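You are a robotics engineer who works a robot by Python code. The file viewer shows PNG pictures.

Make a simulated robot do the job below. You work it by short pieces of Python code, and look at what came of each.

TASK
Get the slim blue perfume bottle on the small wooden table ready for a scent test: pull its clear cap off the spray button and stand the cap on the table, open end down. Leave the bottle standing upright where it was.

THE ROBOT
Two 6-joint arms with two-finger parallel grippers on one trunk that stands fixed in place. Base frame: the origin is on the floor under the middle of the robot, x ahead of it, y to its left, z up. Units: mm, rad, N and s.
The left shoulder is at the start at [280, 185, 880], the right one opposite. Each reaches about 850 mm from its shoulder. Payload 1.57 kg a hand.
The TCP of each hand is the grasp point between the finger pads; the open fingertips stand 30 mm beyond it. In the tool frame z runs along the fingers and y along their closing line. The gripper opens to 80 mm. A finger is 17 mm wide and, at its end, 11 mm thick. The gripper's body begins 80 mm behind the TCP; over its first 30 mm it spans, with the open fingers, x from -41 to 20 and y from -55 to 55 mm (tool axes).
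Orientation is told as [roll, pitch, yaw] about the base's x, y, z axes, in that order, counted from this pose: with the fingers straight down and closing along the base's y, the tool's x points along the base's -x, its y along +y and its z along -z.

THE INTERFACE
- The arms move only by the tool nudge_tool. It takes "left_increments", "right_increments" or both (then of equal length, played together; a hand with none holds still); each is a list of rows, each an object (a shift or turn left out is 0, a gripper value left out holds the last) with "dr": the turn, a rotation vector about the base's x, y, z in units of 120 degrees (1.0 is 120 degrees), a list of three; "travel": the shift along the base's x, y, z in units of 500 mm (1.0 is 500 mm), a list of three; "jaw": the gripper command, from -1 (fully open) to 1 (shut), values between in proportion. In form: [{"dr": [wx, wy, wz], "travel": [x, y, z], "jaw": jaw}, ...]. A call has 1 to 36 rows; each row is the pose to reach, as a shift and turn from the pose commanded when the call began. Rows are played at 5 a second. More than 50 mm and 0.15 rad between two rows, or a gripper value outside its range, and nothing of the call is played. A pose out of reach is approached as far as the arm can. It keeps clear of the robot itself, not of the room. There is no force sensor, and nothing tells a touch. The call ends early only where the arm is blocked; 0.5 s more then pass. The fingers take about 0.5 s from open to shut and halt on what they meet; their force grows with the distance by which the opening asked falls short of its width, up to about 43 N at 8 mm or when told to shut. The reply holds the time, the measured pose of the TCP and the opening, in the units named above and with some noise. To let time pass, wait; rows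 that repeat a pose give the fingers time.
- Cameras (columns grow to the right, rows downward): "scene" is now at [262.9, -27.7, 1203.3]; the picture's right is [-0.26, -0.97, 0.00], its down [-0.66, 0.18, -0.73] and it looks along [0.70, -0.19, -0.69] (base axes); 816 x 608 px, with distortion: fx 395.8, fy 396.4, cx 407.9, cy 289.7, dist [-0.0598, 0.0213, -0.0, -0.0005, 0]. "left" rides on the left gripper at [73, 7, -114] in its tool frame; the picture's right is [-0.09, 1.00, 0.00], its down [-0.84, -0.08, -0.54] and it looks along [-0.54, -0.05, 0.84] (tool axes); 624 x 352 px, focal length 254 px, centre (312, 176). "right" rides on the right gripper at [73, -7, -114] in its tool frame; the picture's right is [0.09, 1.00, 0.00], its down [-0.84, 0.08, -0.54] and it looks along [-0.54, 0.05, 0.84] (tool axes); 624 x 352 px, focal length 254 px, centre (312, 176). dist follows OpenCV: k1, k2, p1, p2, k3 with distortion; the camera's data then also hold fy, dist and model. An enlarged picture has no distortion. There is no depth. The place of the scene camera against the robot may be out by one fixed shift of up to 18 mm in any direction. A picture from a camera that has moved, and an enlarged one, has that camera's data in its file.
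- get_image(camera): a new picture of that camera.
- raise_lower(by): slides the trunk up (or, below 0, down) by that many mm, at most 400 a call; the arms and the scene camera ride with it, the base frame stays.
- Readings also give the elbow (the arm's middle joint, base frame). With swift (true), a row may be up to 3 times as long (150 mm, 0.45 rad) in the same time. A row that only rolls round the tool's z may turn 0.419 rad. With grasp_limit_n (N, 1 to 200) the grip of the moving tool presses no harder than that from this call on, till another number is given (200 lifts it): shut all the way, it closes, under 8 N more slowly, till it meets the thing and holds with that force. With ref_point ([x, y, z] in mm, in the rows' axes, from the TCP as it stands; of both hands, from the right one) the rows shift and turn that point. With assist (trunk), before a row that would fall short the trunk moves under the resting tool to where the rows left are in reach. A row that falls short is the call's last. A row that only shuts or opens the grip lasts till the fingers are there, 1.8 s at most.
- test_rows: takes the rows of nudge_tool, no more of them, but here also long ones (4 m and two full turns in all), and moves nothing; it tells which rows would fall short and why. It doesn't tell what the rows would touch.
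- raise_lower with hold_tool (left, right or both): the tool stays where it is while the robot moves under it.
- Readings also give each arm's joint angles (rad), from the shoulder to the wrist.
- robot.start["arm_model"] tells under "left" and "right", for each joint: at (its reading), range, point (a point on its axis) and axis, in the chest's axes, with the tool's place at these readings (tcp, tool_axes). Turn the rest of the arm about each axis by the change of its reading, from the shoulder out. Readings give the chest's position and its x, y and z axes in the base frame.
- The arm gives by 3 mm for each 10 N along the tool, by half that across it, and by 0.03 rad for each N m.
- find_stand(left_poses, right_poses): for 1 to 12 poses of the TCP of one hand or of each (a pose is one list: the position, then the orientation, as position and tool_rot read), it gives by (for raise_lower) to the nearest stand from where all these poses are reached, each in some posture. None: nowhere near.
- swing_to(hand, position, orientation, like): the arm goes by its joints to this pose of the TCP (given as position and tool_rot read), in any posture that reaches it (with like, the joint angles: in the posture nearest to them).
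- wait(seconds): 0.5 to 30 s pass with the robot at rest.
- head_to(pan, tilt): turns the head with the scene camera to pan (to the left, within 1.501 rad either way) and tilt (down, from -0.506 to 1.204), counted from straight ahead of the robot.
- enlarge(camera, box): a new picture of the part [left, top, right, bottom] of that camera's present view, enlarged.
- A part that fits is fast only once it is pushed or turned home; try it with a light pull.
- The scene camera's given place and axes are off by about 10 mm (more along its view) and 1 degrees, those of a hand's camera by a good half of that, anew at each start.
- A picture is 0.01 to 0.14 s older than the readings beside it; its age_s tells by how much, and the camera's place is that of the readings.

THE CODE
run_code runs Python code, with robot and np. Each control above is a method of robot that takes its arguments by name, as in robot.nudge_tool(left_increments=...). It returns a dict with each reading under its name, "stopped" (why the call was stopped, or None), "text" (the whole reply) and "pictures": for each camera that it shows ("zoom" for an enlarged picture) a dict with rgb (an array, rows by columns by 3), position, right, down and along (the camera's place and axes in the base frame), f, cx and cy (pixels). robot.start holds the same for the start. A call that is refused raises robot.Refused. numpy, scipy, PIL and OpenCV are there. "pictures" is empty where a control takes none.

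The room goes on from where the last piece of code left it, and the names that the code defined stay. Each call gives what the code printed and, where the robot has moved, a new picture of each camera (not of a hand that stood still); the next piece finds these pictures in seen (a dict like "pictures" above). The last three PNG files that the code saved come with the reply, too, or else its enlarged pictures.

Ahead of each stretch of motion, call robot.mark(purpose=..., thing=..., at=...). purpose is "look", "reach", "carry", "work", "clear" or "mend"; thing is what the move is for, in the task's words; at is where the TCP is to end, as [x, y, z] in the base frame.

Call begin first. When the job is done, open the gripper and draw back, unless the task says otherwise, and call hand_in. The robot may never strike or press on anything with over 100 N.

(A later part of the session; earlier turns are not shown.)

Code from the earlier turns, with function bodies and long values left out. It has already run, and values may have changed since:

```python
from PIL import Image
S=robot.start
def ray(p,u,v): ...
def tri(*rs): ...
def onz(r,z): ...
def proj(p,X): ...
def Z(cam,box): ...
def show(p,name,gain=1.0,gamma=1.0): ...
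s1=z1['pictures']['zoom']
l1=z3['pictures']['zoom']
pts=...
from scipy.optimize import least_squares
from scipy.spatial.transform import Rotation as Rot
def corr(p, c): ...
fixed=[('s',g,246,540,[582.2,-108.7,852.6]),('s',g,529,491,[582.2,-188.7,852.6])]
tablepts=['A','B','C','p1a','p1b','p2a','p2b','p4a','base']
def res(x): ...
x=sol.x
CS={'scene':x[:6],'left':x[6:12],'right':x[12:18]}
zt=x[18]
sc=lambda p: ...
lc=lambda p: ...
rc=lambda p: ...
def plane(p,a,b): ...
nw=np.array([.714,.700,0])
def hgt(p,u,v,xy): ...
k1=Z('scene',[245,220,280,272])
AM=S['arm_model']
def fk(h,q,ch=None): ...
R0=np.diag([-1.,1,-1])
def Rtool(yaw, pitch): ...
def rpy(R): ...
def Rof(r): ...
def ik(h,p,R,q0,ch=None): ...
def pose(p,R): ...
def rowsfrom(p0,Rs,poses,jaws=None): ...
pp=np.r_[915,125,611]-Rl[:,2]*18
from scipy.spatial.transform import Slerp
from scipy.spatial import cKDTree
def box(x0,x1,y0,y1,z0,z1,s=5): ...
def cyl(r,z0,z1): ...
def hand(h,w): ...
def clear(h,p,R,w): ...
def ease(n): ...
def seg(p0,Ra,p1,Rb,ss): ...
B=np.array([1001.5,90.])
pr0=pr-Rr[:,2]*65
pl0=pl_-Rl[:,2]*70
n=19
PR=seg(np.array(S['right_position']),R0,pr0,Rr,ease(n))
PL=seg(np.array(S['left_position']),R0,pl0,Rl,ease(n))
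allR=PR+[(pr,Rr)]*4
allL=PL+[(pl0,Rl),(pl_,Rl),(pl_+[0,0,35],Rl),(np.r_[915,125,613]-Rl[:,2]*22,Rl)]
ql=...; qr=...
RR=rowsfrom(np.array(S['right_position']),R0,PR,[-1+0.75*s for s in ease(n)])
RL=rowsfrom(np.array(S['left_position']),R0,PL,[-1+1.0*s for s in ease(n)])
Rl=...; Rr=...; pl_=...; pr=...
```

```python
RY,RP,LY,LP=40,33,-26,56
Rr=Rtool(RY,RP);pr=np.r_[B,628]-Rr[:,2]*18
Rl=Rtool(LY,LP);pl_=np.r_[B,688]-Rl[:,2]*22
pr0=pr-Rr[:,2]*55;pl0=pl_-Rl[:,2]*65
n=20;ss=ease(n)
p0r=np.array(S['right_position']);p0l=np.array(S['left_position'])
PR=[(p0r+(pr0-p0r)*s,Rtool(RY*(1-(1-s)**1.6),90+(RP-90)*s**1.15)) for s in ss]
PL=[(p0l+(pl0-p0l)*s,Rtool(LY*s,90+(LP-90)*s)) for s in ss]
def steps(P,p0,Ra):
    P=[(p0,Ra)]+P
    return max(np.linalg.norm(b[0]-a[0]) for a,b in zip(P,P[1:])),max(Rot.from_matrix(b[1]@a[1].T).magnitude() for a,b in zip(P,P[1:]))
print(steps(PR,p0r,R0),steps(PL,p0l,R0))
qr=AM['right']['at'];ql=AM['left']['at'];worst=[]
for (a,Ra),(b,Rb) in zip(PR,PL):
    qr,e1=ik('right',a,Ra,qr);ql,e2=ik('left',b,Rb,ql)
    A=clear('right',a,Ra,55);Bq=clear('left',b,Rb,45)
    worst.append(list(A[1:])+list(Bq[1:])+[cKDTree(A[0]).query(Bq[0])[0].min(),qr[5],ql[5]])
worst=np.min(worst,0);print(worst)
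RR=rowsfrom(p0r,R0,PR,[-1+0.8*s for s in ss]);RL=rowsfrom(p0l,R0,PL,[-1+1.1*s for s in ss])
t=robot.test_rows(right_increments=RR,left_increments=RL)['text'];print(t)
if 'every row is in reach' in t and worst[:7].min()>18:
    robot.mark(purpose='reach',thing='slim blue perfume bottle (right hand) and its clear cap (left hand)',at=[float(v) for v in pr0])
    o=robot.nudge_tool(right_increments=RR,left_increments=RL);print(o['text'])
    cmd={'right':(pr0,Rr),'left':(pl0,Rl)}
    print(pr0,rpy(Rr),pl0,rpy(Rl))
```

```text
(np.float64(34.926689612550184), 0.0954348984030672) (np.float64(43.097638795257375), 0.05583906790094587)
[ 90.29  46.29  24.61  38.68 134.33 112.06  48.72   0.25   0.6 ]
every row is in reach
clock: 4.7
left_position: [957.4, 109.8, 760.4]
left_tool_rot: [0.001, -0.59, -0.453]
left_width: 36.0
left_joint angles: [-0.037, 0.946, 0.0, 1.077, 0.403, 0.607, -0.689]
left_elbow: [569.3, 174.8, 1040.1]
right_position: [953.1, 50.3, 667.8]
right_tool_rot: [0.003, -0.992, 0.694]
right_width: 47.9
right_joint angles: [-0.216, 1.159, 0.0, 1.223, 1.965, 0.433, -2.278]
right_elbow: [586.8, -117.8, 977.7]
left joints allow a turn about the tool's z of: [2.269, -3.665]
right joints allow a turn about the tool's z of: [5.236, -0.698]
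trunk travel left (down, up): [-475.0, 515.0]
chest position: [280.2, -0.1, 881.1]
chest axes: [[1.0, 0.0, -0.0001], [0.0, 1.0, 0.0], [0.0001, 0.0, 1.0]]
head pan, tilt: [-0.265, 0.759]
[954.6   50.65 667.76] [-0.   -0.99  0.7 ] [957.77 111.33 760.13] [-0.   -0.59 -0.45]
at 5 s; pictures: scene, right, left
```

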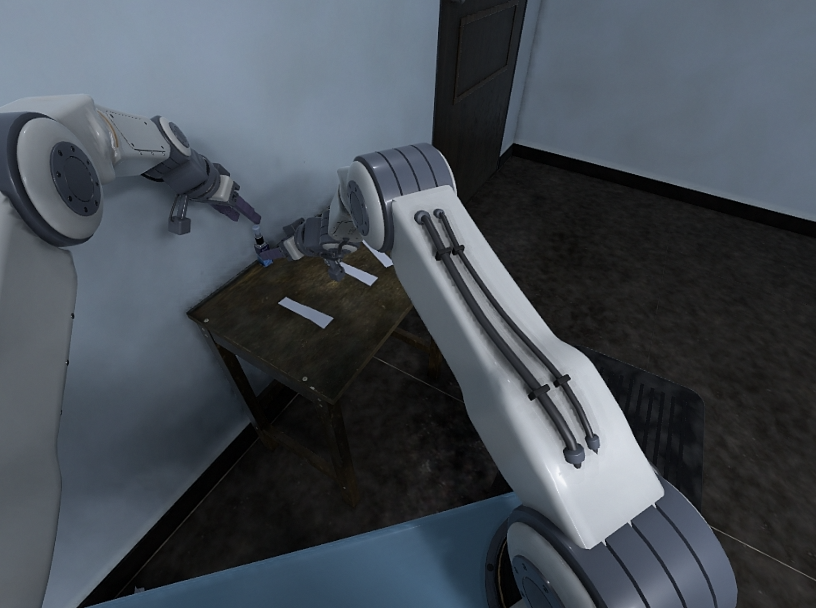

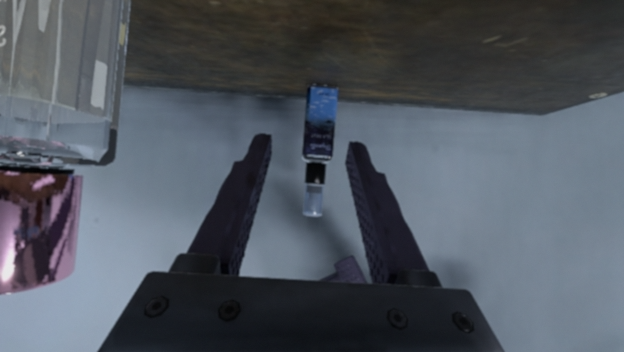

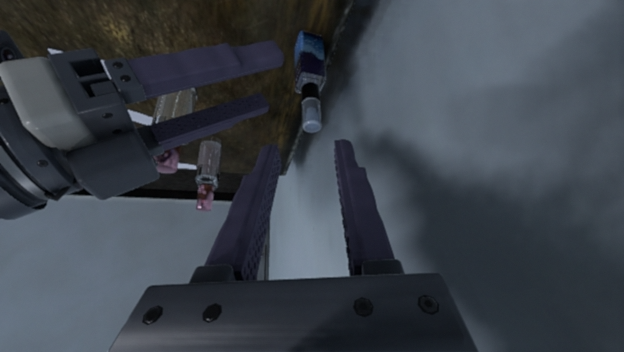

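```python
ra=Z('right',[240,70,400,230]); show(ra,'a.png',1.5,.7)
la=Z('left',[240,20,380,160]); show(la,'b.png',1.5,.7)
sa=Z('scene',[200,170,370,300]); show(sa,'c.png',1.5,.7)
for p in (ra,la): print({k:(v if k!='rgb' else v.shape) for k,v in p.items()})
for z in (596,650,670.6,695.4): print(z,proj(rc(ra),np.r_[B,z]),proj(lc(la),np.r_[B,z]))
```

```text
{'position': array([854.5, -39.5, 668.8]), 'right': array([-0.68,  0.73, -0.08]), 'down': array([-0.05,  0.06,  1.  ]), 'along': array([ 0.73,  0.68, -0.01]), 'f': 558.6, 'cx': 294.4, 'cy': 233.2, 'age_s': 0.08, 'rgb': (352, 624, 3)}
{'position': array([849.6, 170.4, 814.9]), 'right': array([0.51, 0.86, 0.05]), 'down': array([ 0.32, -0.24,  0.92]), 'along': array([ 0.8 , -0.45, -0.4 ]), 'f': 638.4, 'cx': 317.0, 'cy': 392.2, 'age_s': 0.094, 'rgb': (352, 624, 3)}
596 [294.66  31.21] [312.68  48.83]
650 [283.88 184.95] [319.22 156.1 ]
670.6 [279.75 243.81] [322.06 202.61]
695.4 [274.77 314.82] [325.77 263.49]
at 5 s; pictures: a.png, b.png, c.png
```

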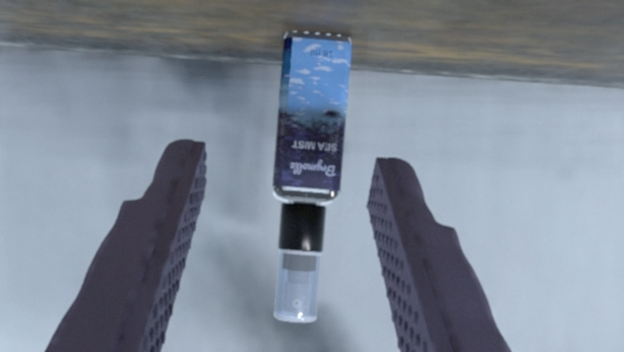

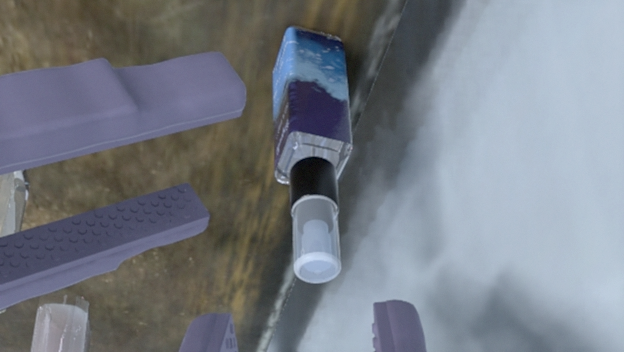

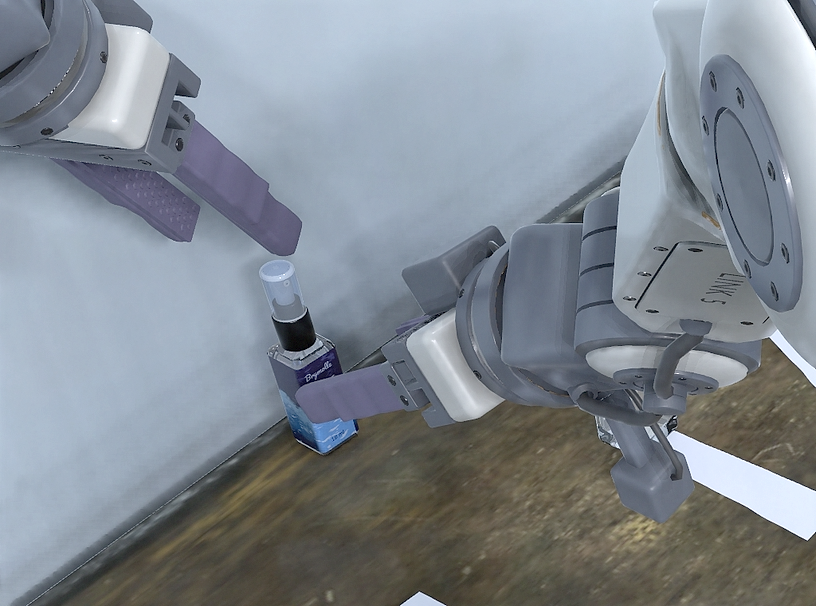

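```python
def toolpt(o,h,v): return np.array(o[h+'_position'])+Rof(o[h+'_tool_rot'])@np.array(v,float)
for nm,p,h,w in (('r',ra,'right',47.9),('l',la,'left',36)):
    for s in(-1,1):
        for xx in (8.5,-8.5): print(nm,s,xx,proj(p,toolpt(o,h,[xx,s*w/2,30])),proj(corr(p,CS[h]),toolpt(o,h,[xx,s*w/2,30])))
for s in(-1,1):
    for xx in (8.5,-8.5): print('r in l',s,xx,proj(la,toolpt(o,'right',[xx,s*24,30])),proj(lc(la),toolpt(o,'right',[xx,s*24,30])))
for nm,a,b in (('top',(295.5,319),(317,267)),('capbot',(300.5,250),(314.5,207))):
    print(nm,tri(ray(ra,*a),ray(la,*b)),tri(ray(rc(ra),*a),ray(lc(la),*b)))
rb=Z('right',[285,140,345,225]); show(rb,'a.png',1.5,.7)
lb=Z('left',[275,75,365,155]); show(lb,'b.png',1.5,.7)
rd=Z('right',[270,75,375,165]); show(rd,'c.png',1.5,.7)
```

```text
r -1 8.5 [205.5  141.13] [204.68 143.17]
r -1 -8.5 [205.07 195.43] [204.64 197.71]
r 1 8.5 [378.54 155.99] [378.87 156.99]
r 1 -8.5 [368.47 208.64] [369.07 209.97]
l -1 8.5 [239.6  300.78] [244.57 298.83]
l -1 -8.5 [250.02 360.61] [254.48 357.9 ]
l 1 8.5 [386.41 288.08] [389.32 286.88]
l 1 -8.5 [388.77 349.32] [391.37 347.34]
r in l -1 8.5 [183.54 165.24] [189.11 164.56]
r in l -1 -8.5 [208.38 201.25] [213.54 200.32]
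r in l 1 8.5 [208.61  53.46] [214.72  54.33]
r in l 1 -8.5 [239.24  95.79] [244.8  96.3]
top (array([994.88,  92.46, 698.4 ]), [2.2, 2.2]) (array([994.69,  91.33, 697.95]), [2.7, 2.7])
capbot (array([995.34,  92.49, 674.58]), [2.4, 2.4]) (array([994.79,  91.32, 674.22]), [2.7, 2.7])
at 5 s; pictures: a.png, b.png, c.png
```

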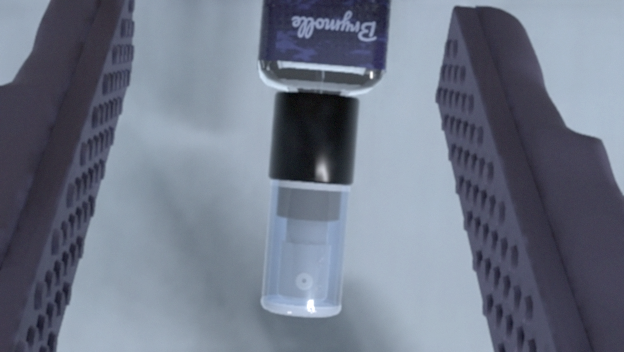

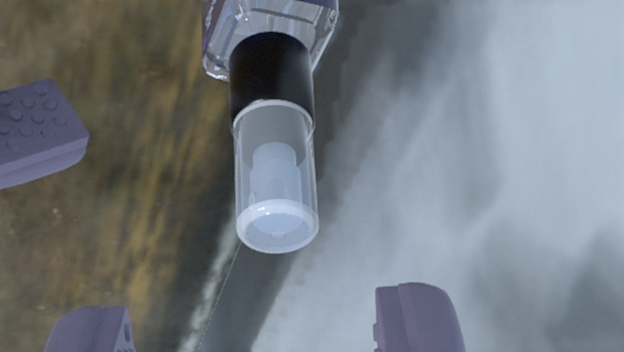

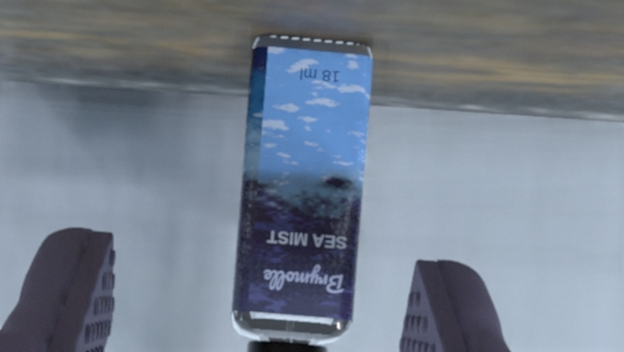

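```python
pts2={k:[(c,)+x for c,x in v.items()] for k,v in pts.items() if k not in('cap','base')}
pts2['cap']=[('s',s1,342,168),('l',l1,278,241),('r',rb,301,311),('l',lb,277,228),('s',sa,277,270)]
pts2['capbot']=[('s',s1,362,241),('r',rb,311,182),('l',lb,273,122)]
pts2['nozzle']=[('s',k1,355,118),('r',rb,304,281)]
pts2['basef']=[('s',k1,449,549),('r',rd,371,44),('l',la,291,27)]
fixed2=[(c,p,u,v,np.array(P),1.0) for c,p,u,v,P in fixed]
fixed2+=[('r',rd,113,232,toolpt(o,'right',[8.5,-24,30]),.5),('r',rd,417,260,toolpt(o,'right',[8.5,24,30]),.5),
 ('l',lb,127,306,toolpt(o,'left',[8.5,-18,30]),.5),('l',lb,375,287,toolpt(o,'left',[8.5,18,30]),.5),
 ('l',lb,53,78,toolpt(o,'right',[8.5,-24,30]),1.2),('l',lb,89,134,toolpt(o,'right',[-8.5,-24,30]),1.2)]
names2=list(pts2);X0=np.array([tri(*[ray(*x[1:]) for x in pts2[k]])[0] for k in names2])
def res2(x,verbose=False):
    cs={'s':x[:6],'l':x[6:12],'r':x[12:18]};zt=x[18];X=x[19:].reshape(-1,3);r=[]
    r+=list(x[:3]/np.array([12,12,15]))+list(x[3:6]/0.012)
    for c in 'lr': r+=list(cs[c][:3]/4)+list(cs[c][3:]/0.008)
    for k,P in zip(names2,X):
        for c,p,u,v in pts2[k]:
            e=(proj(corr(p,cs[c]),P)-[u,v])/p['f'];r+=list(e/0.0025)
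            if verbose: print(k,c,e*np.linalg.norm(P-p['position']))
        if k in tablepts or k=='basef': r.append((P[2]-zt)/1.0)
    i,j=names2.index('cap'),names2.index('capbot');r+=list((X[i]-X[j])[:2]/.3)
    for c,p,u,v,P,sg in fixed2:
        e=(proj(corr(p,cs[c]),P)-[u,v])/p['f']*np.linalg.norm(P-p['position']);r+=list(e/sg)
        if verbose: print('fix',c,e)
    return np.array(r)
sol=least_squares(res2,np.r_[x[:19],X0.ravel()],x_scale=np.r_[([5]*3+[.01]*3)*3,5,np.ones(X0.size)*5]);x2=sol.x;print(sol.cost)
with np.printoptions(precision=4): print(x2[:18].reshape(3,6),x2[18])
for k,P in zip(names2,x2[19:].reshape(-1,3)):print(k,P)
_=res2(x2,True)
```

```text
17.75200899867225
[[13.2303 14.9801 18.7673 -0.0144 -0.0033 -0.0197]
 [ 3.6838 -1.3979 -9.6804  0.005  -0.0046 -0.0133]
 [-0.8886  1.2832 -2.277   0.0072  0.0066 -0.0025]] 599.0856284656323
A [666.85  30.26 599.  ]
B [845.74 210.16 598.88]
C [1027.52 -314.86  599.1 ]
p1a [772.73 -12.32 598.74]
p1b [792.98 -34.33 598.97]
p2a [ 866.34 -120.65  599.01]
p2b [ 888.31 -141.07  599.27]
p4a [ 999.41 -285.61  599.29]
cap [994.78  94.64 697.18]
capbot [994.77  94.67 672.89]
nozzle [991.64  91.83 691.  ]
basef [980.46  96.11 599.51]
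A s [ 0.18 -0.43]
A r [ 0.16 -0.44]
A l [0.04 0.73]
B s [0.09 0.31]
B r [0.4  0.31]
B l [-0.58  0.2 ]
C s [-0.28 -0.66]
C r [-0.2   0.06]
C l [ 0.24 -0.83]
p1a s [-1.85  0.16]
p1a l [-1.63  0.58]
p1b s [ 1.32 -0.31]
p1b r [ 0.64 -0.55]
p1b l [-0.    1.45]
p2a s [-0.44  0.54]
p2a r [-0.03  0.4 ]
p2a l [-0.49 -0.32]
p2b s [ 1.5  -0.66]
p2b r [ 0.18 -0.61]
p2b l [1.13 0.63]
p4a s [-0.24  0.19]
p4a r [-0.66 -0.06]
p4a l [ 1.3  -0.53]
cap s [-0.42  0.87]
cap l [-0.27 -0.33]
cap r [-0.08  0.14]
cap l [ 0.07 -0.16]
cap s [-0.64 -0.21]
capbot s [0.23 0.26]
capbot r [-0.02 -0.05]
capbot l [-0.04  0.1 ]
nozzle s [-0.39  0.71]
nozzle r [-0.03  0.02]
basef s [ 0.29 -0.  ]
basef r [-0.3   0.11]
basef l [ 0.03 -0.55]
fix s [ 0.72 -0.26]
fix s [-0.48  0.21]
fix r [0.23 0.04]
fix r [ 0.11 -0.09]
fix l [0.67 0.13]
fix l [-0.23  0.32]
fix l [-1.5  -1.12]
fix l [-0.44 -0.  ]
at 5 s; pictures: none, as the robot has not moved
```

```python
CS={'scene':x2[:6],'left':x2[6:12],'right':x2[12:18]};zt=x2[18];B=np.array([994.8,94.7])
c3=[onz(ray(sc(k1),u,v),652) for u,v in((307,298),(382,337),(478,277))]
print(c3,np.degrees(np.arctan2(*(c3[0]-c3[1])[1::-1])),np.degrees(np.arctan2(*(c3[2]-c3[1])[1::-1]))+90)
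def now(n=5):
    rs=[robot.get_image(camera='left') for _ in range(n)]
    if 'left_position' not in rs[0]: return None
    return {k:np.mean([r[k] for r in rs],0) for k in('left_position','left_tool_rot','right_position','right_tool_rot','left_width','right_width')}
m=now();print(m)
if m is None: m={k:np.array(o[k]) for k in('left_position','left_tool_rot','right_position','right_tool_rot')}
Rr=Rtool(40.5,RP);pr=np.r_[B,631]-Rr[:,2]*18
p0=m['right_position'];Ra=Rof(m['right_tool_rot'])
d=pr-p0;dl=(d@Rr[:,1])*Rr[:,1];print(d,dl)
ss=ease(7);sl=Slerp([0,1],Rot.from_matrix([Ra,Rr]))
P=[(p0+(d-dl)*s+dl*min(1,2.2*s),sl(s).as_matrix()) for s in ss]
rows=rowsfrom(p0,Ra,P)
print(robot.test_rows(right_increments=rows)['text'])
print([round(cKDTree(clear('right',a,R_,48)[0]).query(clear('left',m['left_position'],Rof(m['left_tool_rot']),36)[0])[0].min()) for a,R_ in P])
```

```text
[array([994.57, 109.68, 652.  ]), array([979.41,  96.06, 652.  ]), array([993.8 ,  78.99, 652.  ])] 41.94681572920948 40.13516819887026
None
[ 30.22  34.6  -27.  ] [-4.34  5.08  0.  ]
every row is in reach
[51, 45, 39, 35, 28, 24, 22]
at 5 s; pictures: scene
```

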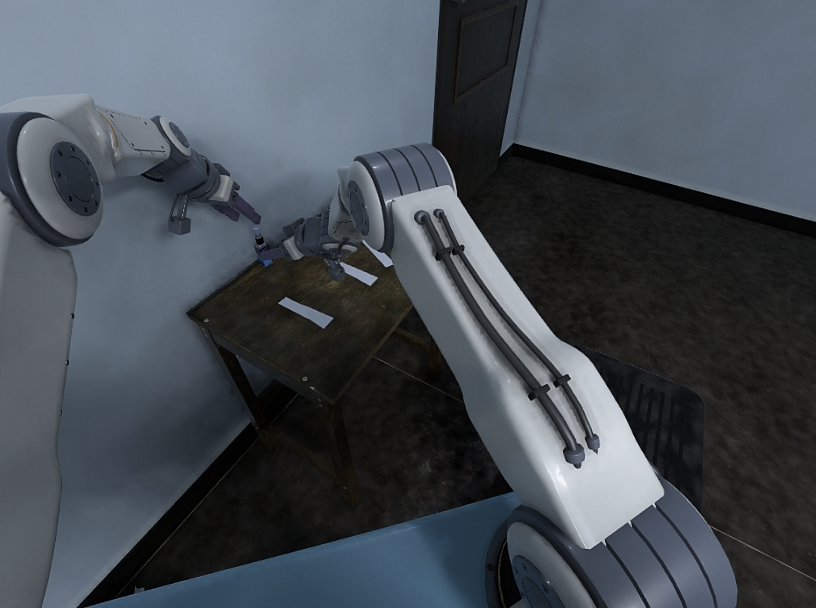

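```python
robot.mark(purpose='reach',thing='slim blue perfume bottle',at=[float(v) for v in pr])
o2=robot.nudge_tool(right_increments=rows);print(o2['text']);print(pr,rpy(Rr))
re=Z('right',[240,90,400,270]); show(re,'a.png',1.5,.7)
le=Z('left',[240,20,380,160]); show(le,'b.png',1.5,.7)
for z in (zt,652,673,697.3): print(z,proj(rc(re),np.r_[B,z]),proj(lc(le),np.r_[B,z]))
Rm=Rof(o2['right_tool_rot']);print('axis in tool',Rm.T@(np.r_[B,631]-o2['right_position']))
```

```text
clock: 6.6
left_position: [957.3, 110.1, 760.5]
left_tool_rot: [0.001, -0.59, -0.453]
left_width: 36.0
left_joint angles: [-0.037, 0.946, 0.0, 1.077, 0.405, 0.607, -0.689]
left_elbow: [565.9, 176.8, 1043.0]
right_position: [985.0, 86.9, 641.8]
right_tool_rot: [-0.01, -0.995, 0.716]
right_width: 47.9
right_joint angles: [-0.262, 1.356, 0.0, 0.88, 1.679, 0.368, -1.944]
right_elbow: [596.4, -98.2, 916.4]
right joints allow a turn about the tool's z of: [4.887, -1.047]
trunk travel left (down, up): [-475.0, 515.0]
chest position: [280.2, -0.1, 881.1]
chest axes: [[1.0, 0.0, -0.0001], [0.0, 1.0, 0.0], [0.0001, 0.0, 1.0]]
head pan, tilt: [-0.265, 0.759]
[983.32  84.9  640.8 ] [ 0.   -0.99  0.71]
599.0856284656323 [302.39  27.16] [307.42  56.27]
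652 [287.5  202.33] [312.12 161.34]
673 [281.55 272.31] [314.24 208.79]
697.3 [274.64 353.61] [316.92 268.55]
axis in tool [ 2.25 -0.38 16.38]
at 7 s; pictures: scene, right, a.png, b.png
```

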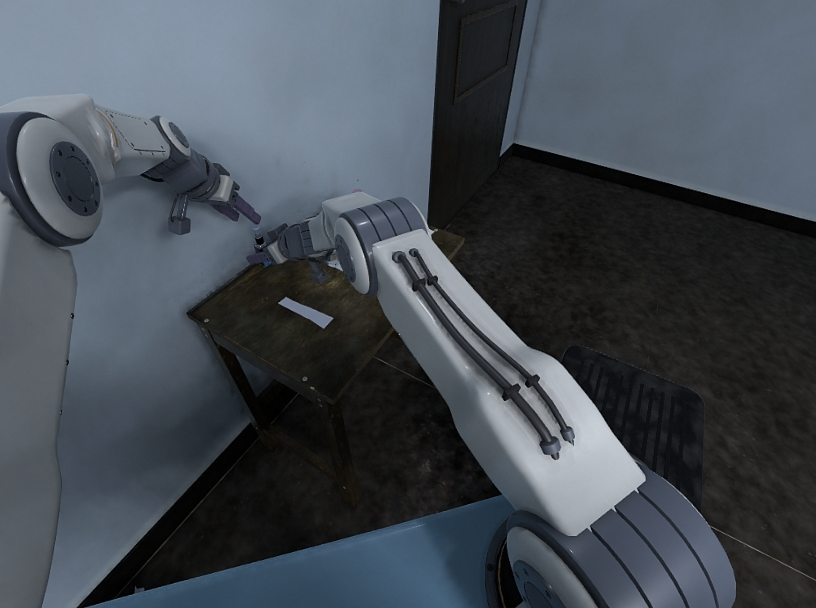

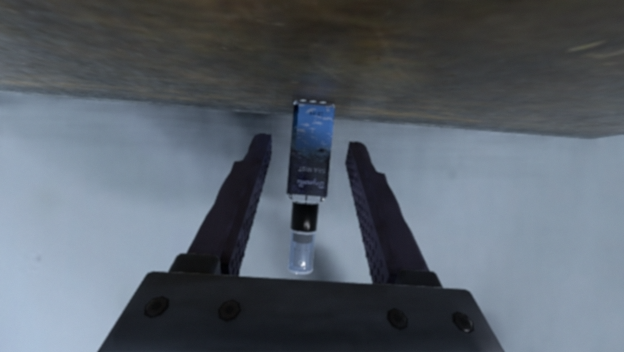

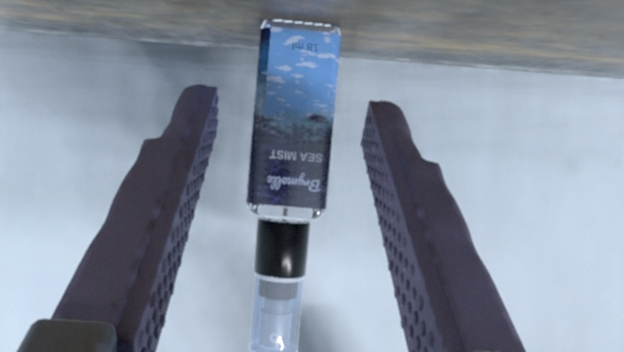

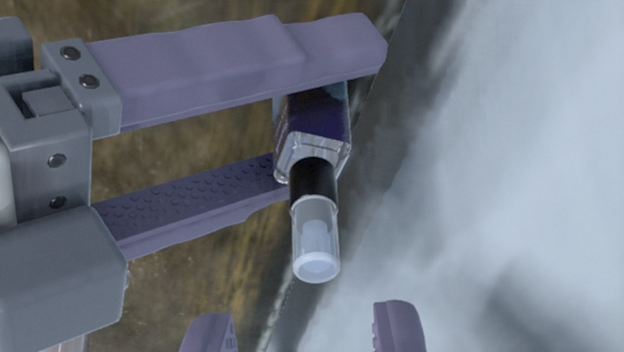

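```python
robot.mark(purpose='reach',thing='slim blue perfume bottle',at=[float(v) for v in o2['right_position']])
o3=robot.nudge_tool(right_increments=[{'jaw':0.2},{'jaw':1.0}],grasp_limit_n=25);print(o3['text'])
re=Z('right',[240,90,400,280]); show(re,'a.png',1.5,.7)
le=Z('left',[275,75,365,155]); show(le,'b.png',1.5,.7)
lf=Z('left',[0,0,624,352]); show(lf,'c.png',1.5,.7)
for z in (zt,652,673,697.3): print(z,proj(rc(re),np.r_[B,z]),proj(lc(le),np.r_[B,z]))
```

```text
clock: 8.0
left_position: [957.3, 110.1, 760.5]
left_tool_rot: [0.001, -0.59, -0.453]
left_width: 36.0
left_joint angles: [-0.037, 0.946, 0.0, 1.077, 0.405, 0.607, -0.689]
left_elbow: [569.1, 173.2, 1043.1]
right_position: [985.2, 87.0, 642.2]
right_tool_rot: [-0.01, -0.995, 0.716]
right_width: 22.5
right_joint angles: [-0.262, 1.356, 0.0, 0.878, 1.674, 0.368, -1.939]
right_elbow: [596.4, -98.2, 916.4]
right joints allow a turn about the tool's z of: [4.887, -1.047]
trunk travel left (down, up): [-475.0, 515.0]
chest position: [280.2, -0.1, 881.1]
chest axes: [[1.0, 0.0, -0.0001], [0.0, 1.0, 0.0], [0.0001, 0.0, 1.0]]
head pan, tilt: [-0.265, 0.759]
599.0856284656323 [303.19  24.08] [ 260.03 -143.54]
652 [289.08 190.22] [268.26  40.37]
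673 [283.44 256.61] [271.97 123.41]
697.3 [276.89 333.74] [276.65 227.99]
at 8 s; pictures: scene, right, a.png, b.png, c.png
```

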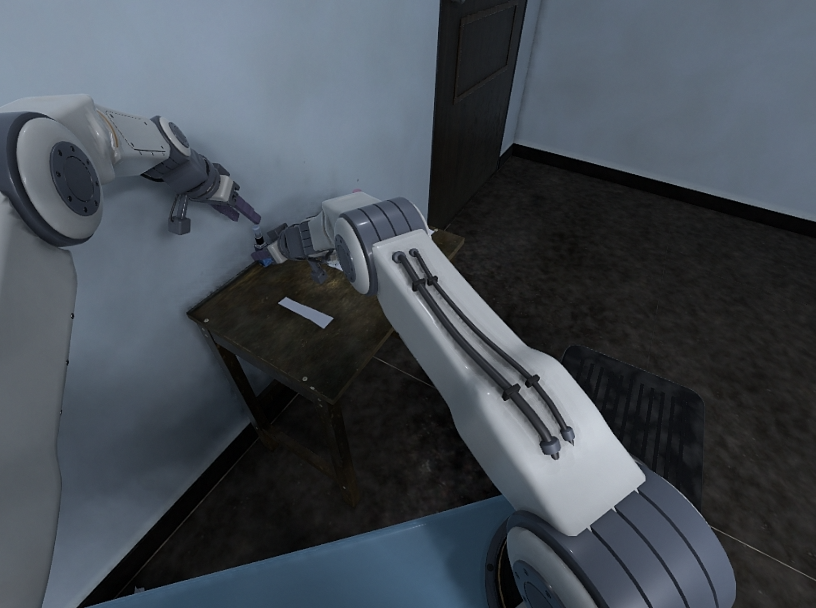

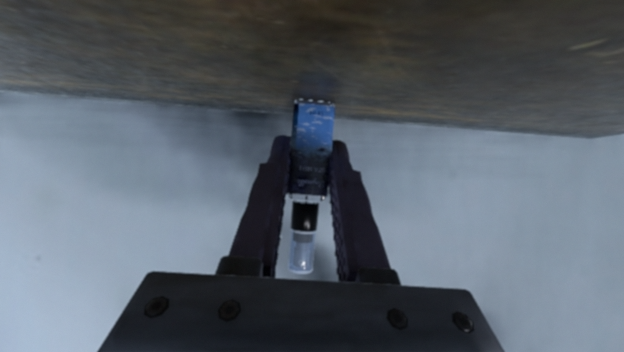

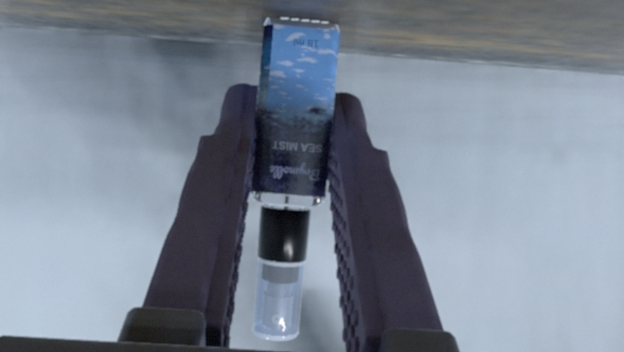

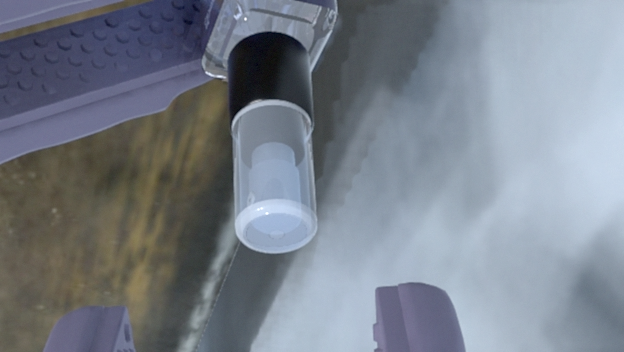

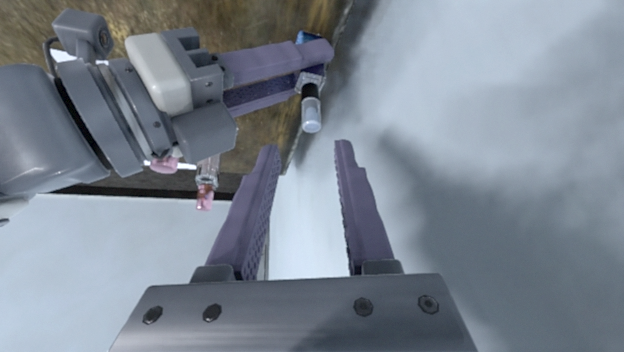

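```python
from PIL import ImageDraw
im=Image.open('c.png').resize((1248,704));dr=ImageDraw.Draw(im)
for y in(-44,-20,0,20,44):
    for xx,zz in((-41,-80),(-41,-110),(20,-80)):
        u,v=proj(lc(lf),toolpt(o3,'right',[xx,y,zz]))*2;dr.ellipse([u-3,v-3,u+3,v+3],fill='red' if zz==-80 and xx<0 else 'yellow')
im.save('a.png')
Rl=Rtool(LY,LP);pl_=np.r_[B,689.5]-Rl[:,2]*22
p0=np.array(o3['left_position']);Ra=Rof(o3['left_tool_rot']);d=pl_-p0;dl=(d@Rl[:,1])*Rl[:,1];print(d,dl)
ss=ease(8);sl=Slerp([0,1],Rot.from_matrix([Ra,Rl]))
P=[(p0+(d-dl)*s+dl*min(1,2*s),sl(s).as_matrix()) for s in ss]
rows=rowsfrom(p0,Ra,P,[0.1+0.1*s for s in ss])
print(robot.test_rows(left_increments=rows)['text'])
RH=cKDTree(clear('right',np.array(o3['right_position']),Rof(o3['right_tool_rot']),22.5)[0])
print([round(RH.query(clear('left',a,R_,34)[0])[0].min()) for a,R_ in P],clear('left',pl_,Rl,34)[1:])
```

```text
[ 26.44 -10.01 -52.76] [1.14 2.33 0.  ]
every row is in reach
[19, 19, 20, 16, 15, 14, 13, 12] (np.float64(29.68608054751178), np.float64(79.02893127442599), np.float64(103.61656794368751))
at 8 s; pictures: scene, a.png
```

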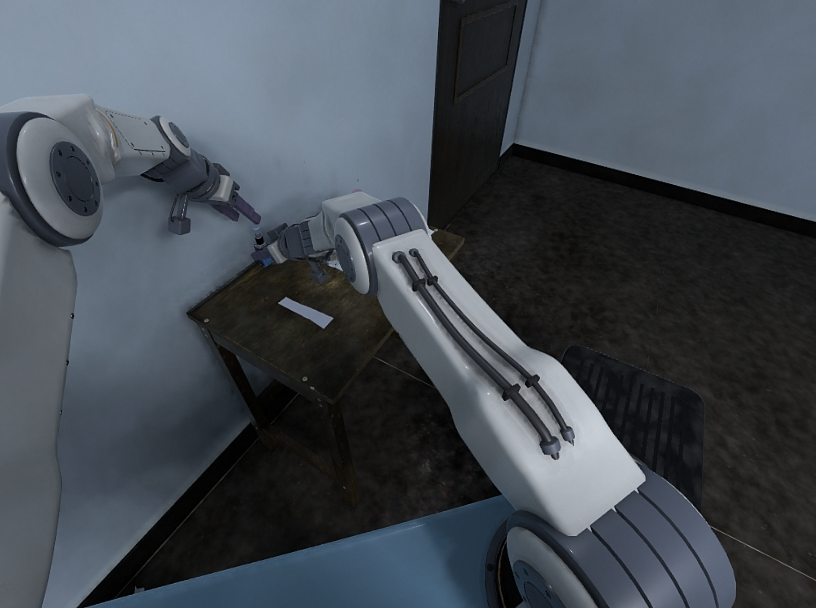

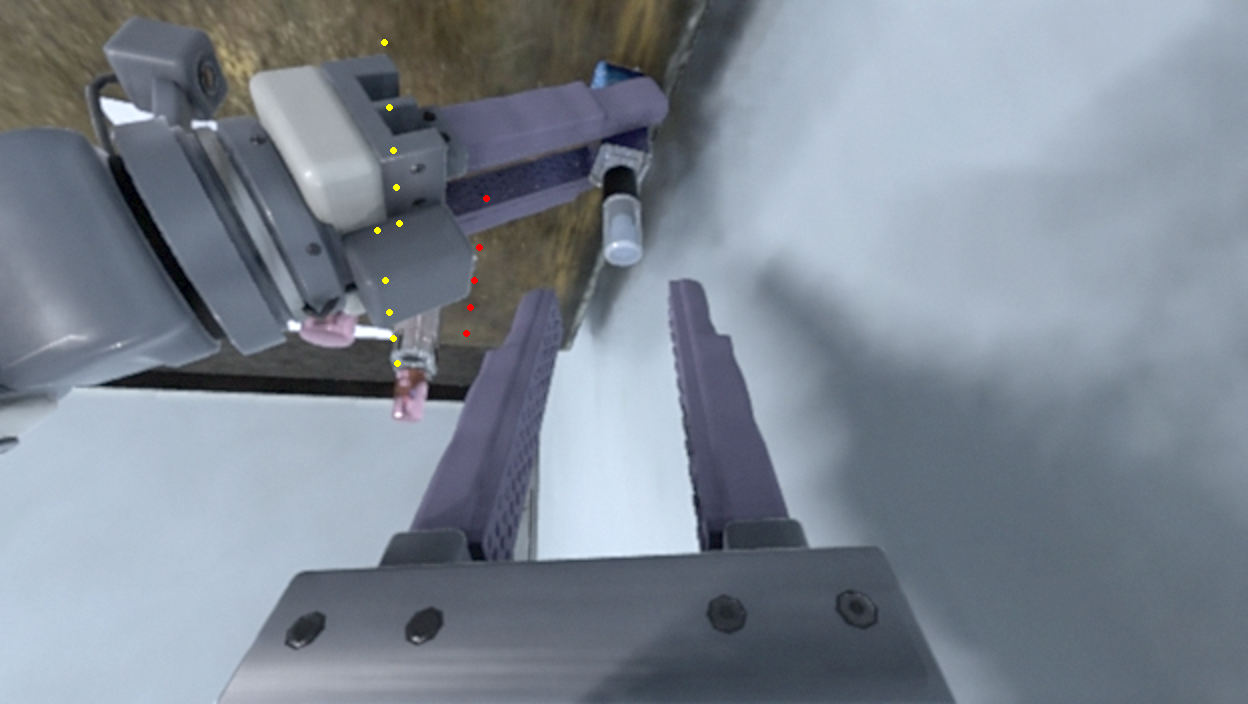

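```python
robot.mark(purpose='reach',thing='clear cap',at=[float(v) for v in pl_])
o4=robot.nudge_tool(left_increments=rows);print(o4['text']);print(pl_,rpy(Rl))
re=Z('right',[250,180,360,285]); show(re,'a.png',1.5,.7)
le=Z('left',[255,85,365,195]); show(le,'b.png',1.5,.7)
se=Z('scene',[215,195,315,285]); show(se,'c.png',1.5,.7)
for z in (652,673,697.3): print(z,proj(rc(re),np.r_[B,z]),proj(lc(le),np.r_[B,z]))
Rm=Rof(o4['left_tool_rot']);print('axis in tool',Rm.T@(np.r_[B,689.5]-o4['left_position']))
```

```text
clock: 10.0
left_position: [983.9, 99.7, 706.8]
left_tool_rot: [0.002, -0.595, -0.454]
left_width: 32.2
left_joint angles: [-0.049, 1.138, 0.0, 0.873, 0.393, 0.611, -0.667]
left_elbow: [593.8, 168.0, 985.0]
right_position: [985.1, 87.0, 642.2]
right_tool_rot: [-0.009, -0.995, 0.713]
right_width: 22.4
right_joint angles: [-0.262, 1.356, 0.0, 0.878, 1.674, 0.368, -1.939]
right_elbow: [597.2, -100.8, 914.2]
left joints allow a turn about the tool's z of: [2.269, -3.665]
trunk travel left (down, up): [-475.0, 515.0]
chest position: [280.2, -0.1, 881.1]
chest axes: [[1.0, 0.0, -0.0001], [0.0, 1.0, 0.0], [0.0001, 0.0, 1.0]]
head pan, tilt: [-0.265, 0.759]
[983.74 100.09 707.74] [-0.   -0.59 -0.45]
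652 [321.18  42.68] [297.76  87.07]
673 [311.03 162.77] [300.54 168.79]
697.3 [299.23 302.31] [304.11 273.98]
axis in tool [-0.23  0.24 21.05]
at 10 s; pictures: scene, left, a.png, b.png, c.png
```

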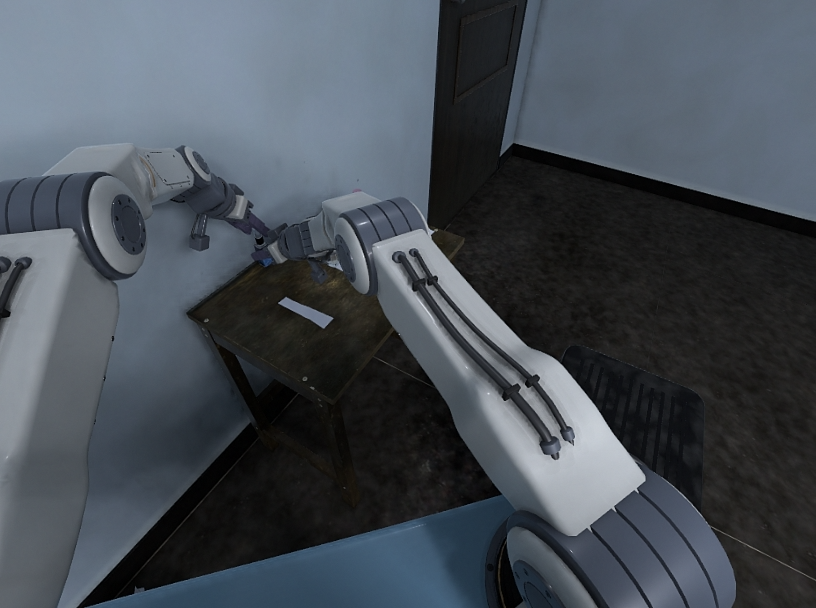

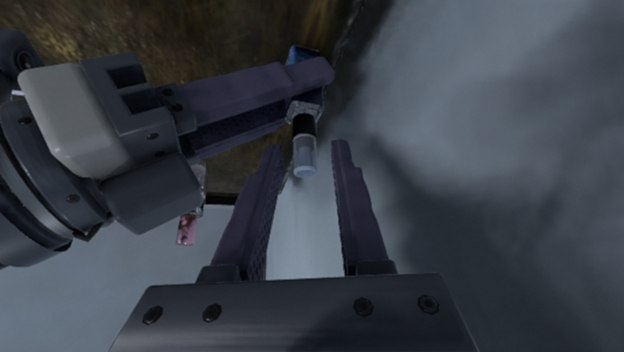

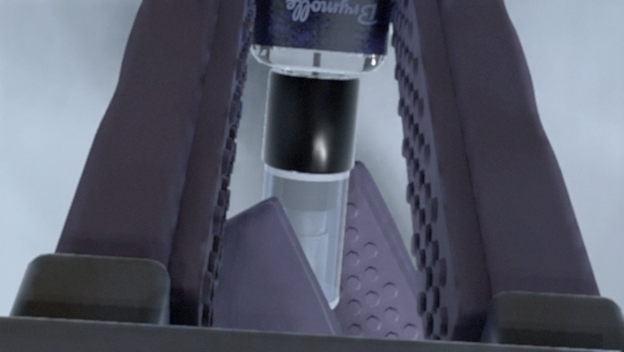

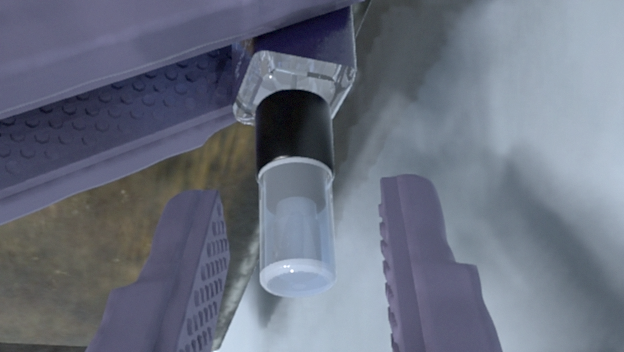

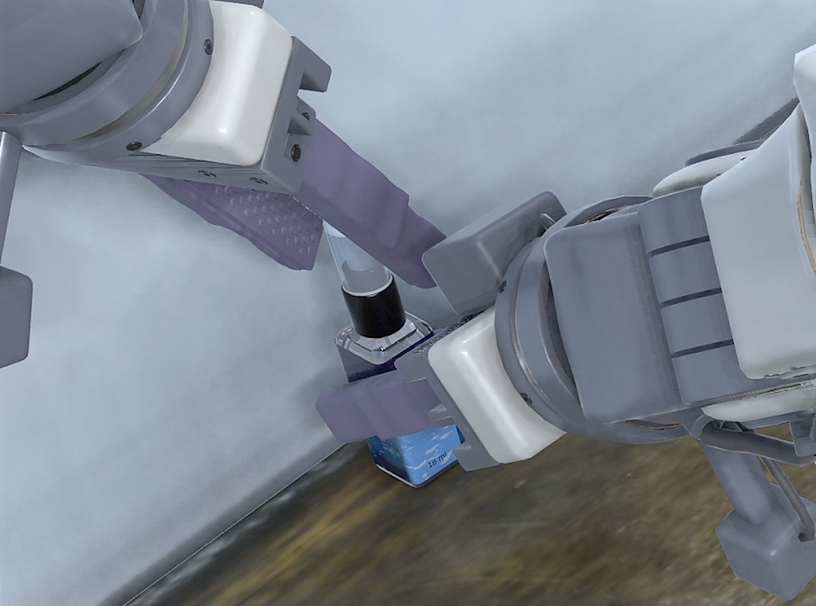

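```python
for s in(-1,1):
    for yy in (16,27): print(s,yy,toolpt(o4,'left',[8.5,s*yy,30]),proj(rc(re),toolpt(o4,'left',[8.5,s*yy,30])),proj(lc(le),toolpt(o4,'left',[8.5,s*yy,30])))
print('near',tri(ray(rc(re),275,197),ray(lc(le),205,189)),'far',tri(ray(rc(re),358,160),ray(lc(le),383,177)))
ct=tri(ray(rc(re),300,304),ray(lc(le),297.5,278));cb=tri(ray(rc(re),307,169),ray(lc(le),295.5,174));print(ct,cb)
print(Rm.T@(ct[0]-o4['left_position']),Rm.T@(cb[0]-o4['left_position']))
```

```text
-1 16 [985.71  81.08 677.16] [283.15 207.46] [221.82 186.15]
-1 27 [980.9   71.19 677.15] [252.29 222.77] [169.24 189.93]
1 16 [999.71 109.85 677.22] [350.62 173.98] [377.01 175.01]
1 27 [1004.53  119.74  677.24] [368.4  165.16] [431.14 171.12]
near (array([984.91,  77.76, 675.93]), [1.1, 1.1]) far (array([1000.64,  111.29,  676.  ]), [1.5, 1.5])
(array([994.05,  93.86, 697.68]), [0.5, 0.5]) (array([994.54,  93.6 , 673.98]), [0.0, 0.0])
[-4.57 -0.82 14.1 ] [ 8.26 -0.88 34.04]
at 10 s; pictures: none, as the robot has not moved
```

```python
d=-0.85*Rm[:,1]+np.array([0,0,1.5]);tv=[float(v) for v in d/500]
robot.mark(purpose='reach',thing='clear cap',at=[float(v) for v in o4['left_position']+d])
o5=robot.nudge_tool(left_increments=[{'travel':tv,'jaw':0.35},{'travel':tv,'jaw':1.0}],grasp_limit_n=16);print(o5['text'])
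re=Z('right',[250,180,360,285]); show(re,'a.png',1.5,.7)
le=Z('left',[255,85,365,195]); show(le,'b.png',1.5,.7)
```

```text
clock: 12.3
left_position: [984.6, 100.1, 708.6]
left_tool_rot: [-0.005, -0.594, -0.454]
left_width: 14.8
left_joint angles: [-0.049, 1.138, 0.0, 0.869, 0.4, 0.62, -0.672]
left_elbow: [593.0, 168.0, 986.2]
right_position: [985.0, 87.1, 642.2]
right_tool_rot: [-0.01, -0.996, 0.714]
right_width: 22.4
right_joint angles: [-0.262, 1.354, 0.0, 0.88, 1.674, 0.368, -1.939]
right_elbow: [597.2, -100.8, 914.2]
left joints allow a turn about the tool's z of: [2.269, -3.665]
trunk travel left (down, up): [-475.0, 515.0]
chest position: [280.2, -0.1, 881.1]
chest axes: [[1.0, 0.0001, -0.0001], [-0.0001, 1.0, 0.0], [0.0001, 0.0, 1.0]]
head pan, tilt: [-0.265, 0.759]
at 12 s; pictures: scene, left, a.png, b.png
```

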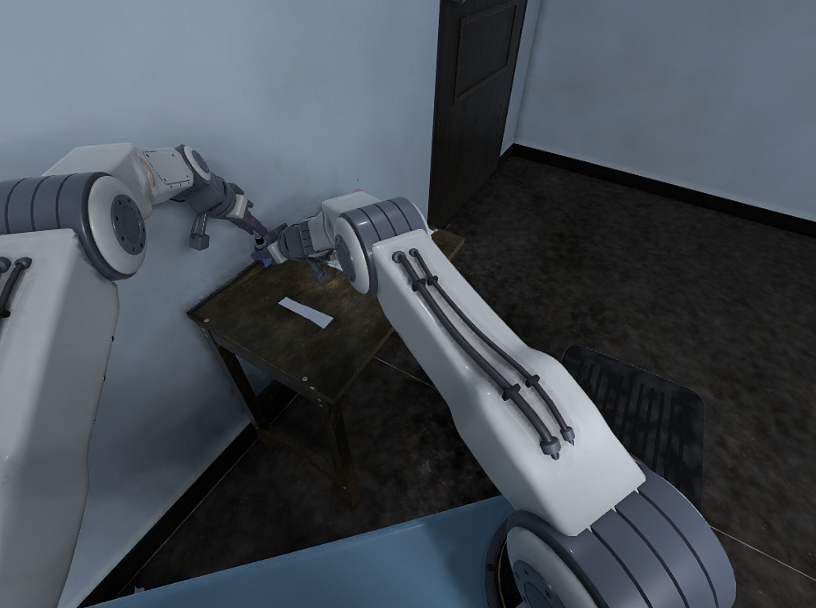

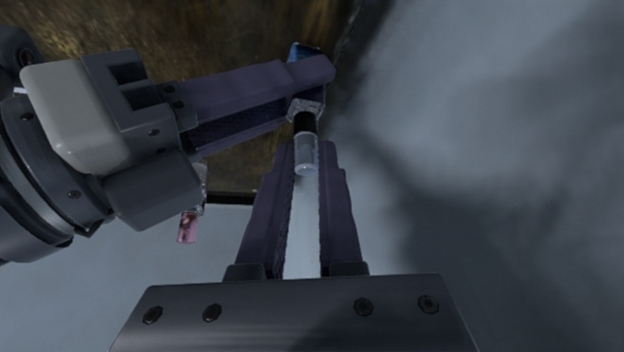

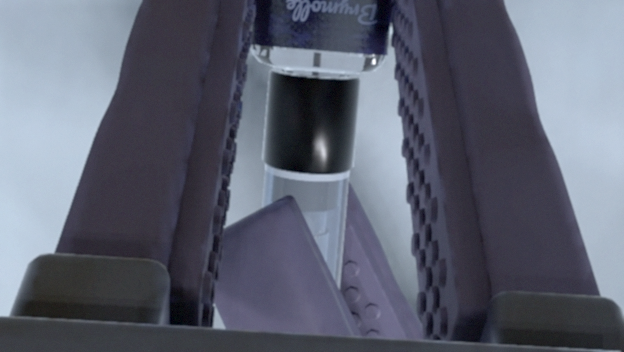

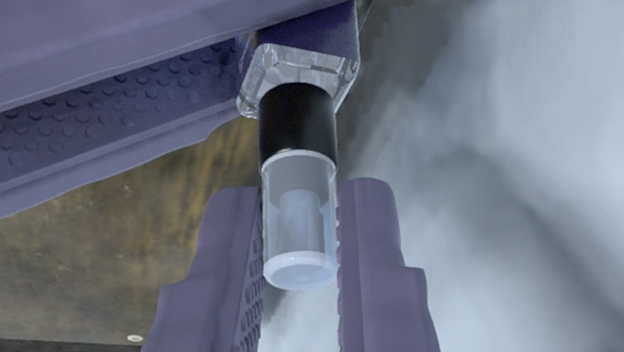

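```python
le5=le
robot.mark(purpose='work',thing='clear cap',at=[float(v) for v in np.array(o5['left_position'])+[0,0,34]])
zs=[1.5,3.5,6,9,13,18,24,30,34]
o6=robot.nudge_tool(left_increments=[{'travel':[0,0,z/500]} for z in zs]);print(o6['text'])
re=Z('right',[240,90,400,280]); show(re,'a.png',1.5,.7)
le=Z('left',[255,85,365,195]); show(le,'b.png',1.5,.7)
se=Z('scene',[215,195,315,285]); show(se,'c.png',1.5,.7)
```

```text
clock: 15.5
left_position: [984.1, 101.0, 741.8]
left_tool_rot: [-0.001, -0.6, -0.457]
left_width: 14.8
left_joint angles: [-0.047, 1.086, 0.0, 0.864, 0.372, 0.667, -0.642]
left_elbow: [586.3, 169.1, 1004.0]
right_position: [983.0, 85.5, 642.2]
right_tool_rot: [-0.01, -0.997, 0.715]
right_width: 22.4
right_joint angles: [-0.26, 1.354, 0.0, 0.881, 1.681, 0.37, -1.948]
right_elbow: [597.2, -100.8, 914.2]
left joints allow a turn about the tool's z of: [2.269, -3.665]
trunk travel left (down, up): [-475.0, 515.0]
chest position: [280.2, -0.1, 881.1]
chest axes: [[1.0, 0.0, -0.0001], [0.0, 1.0, 0.0], [0.0001, 0.0, 1.0]]
head pan, tilt: [-0.265, 0.759]
at 15 s; pictures: scene, left, a.png, b.png, c.png
```

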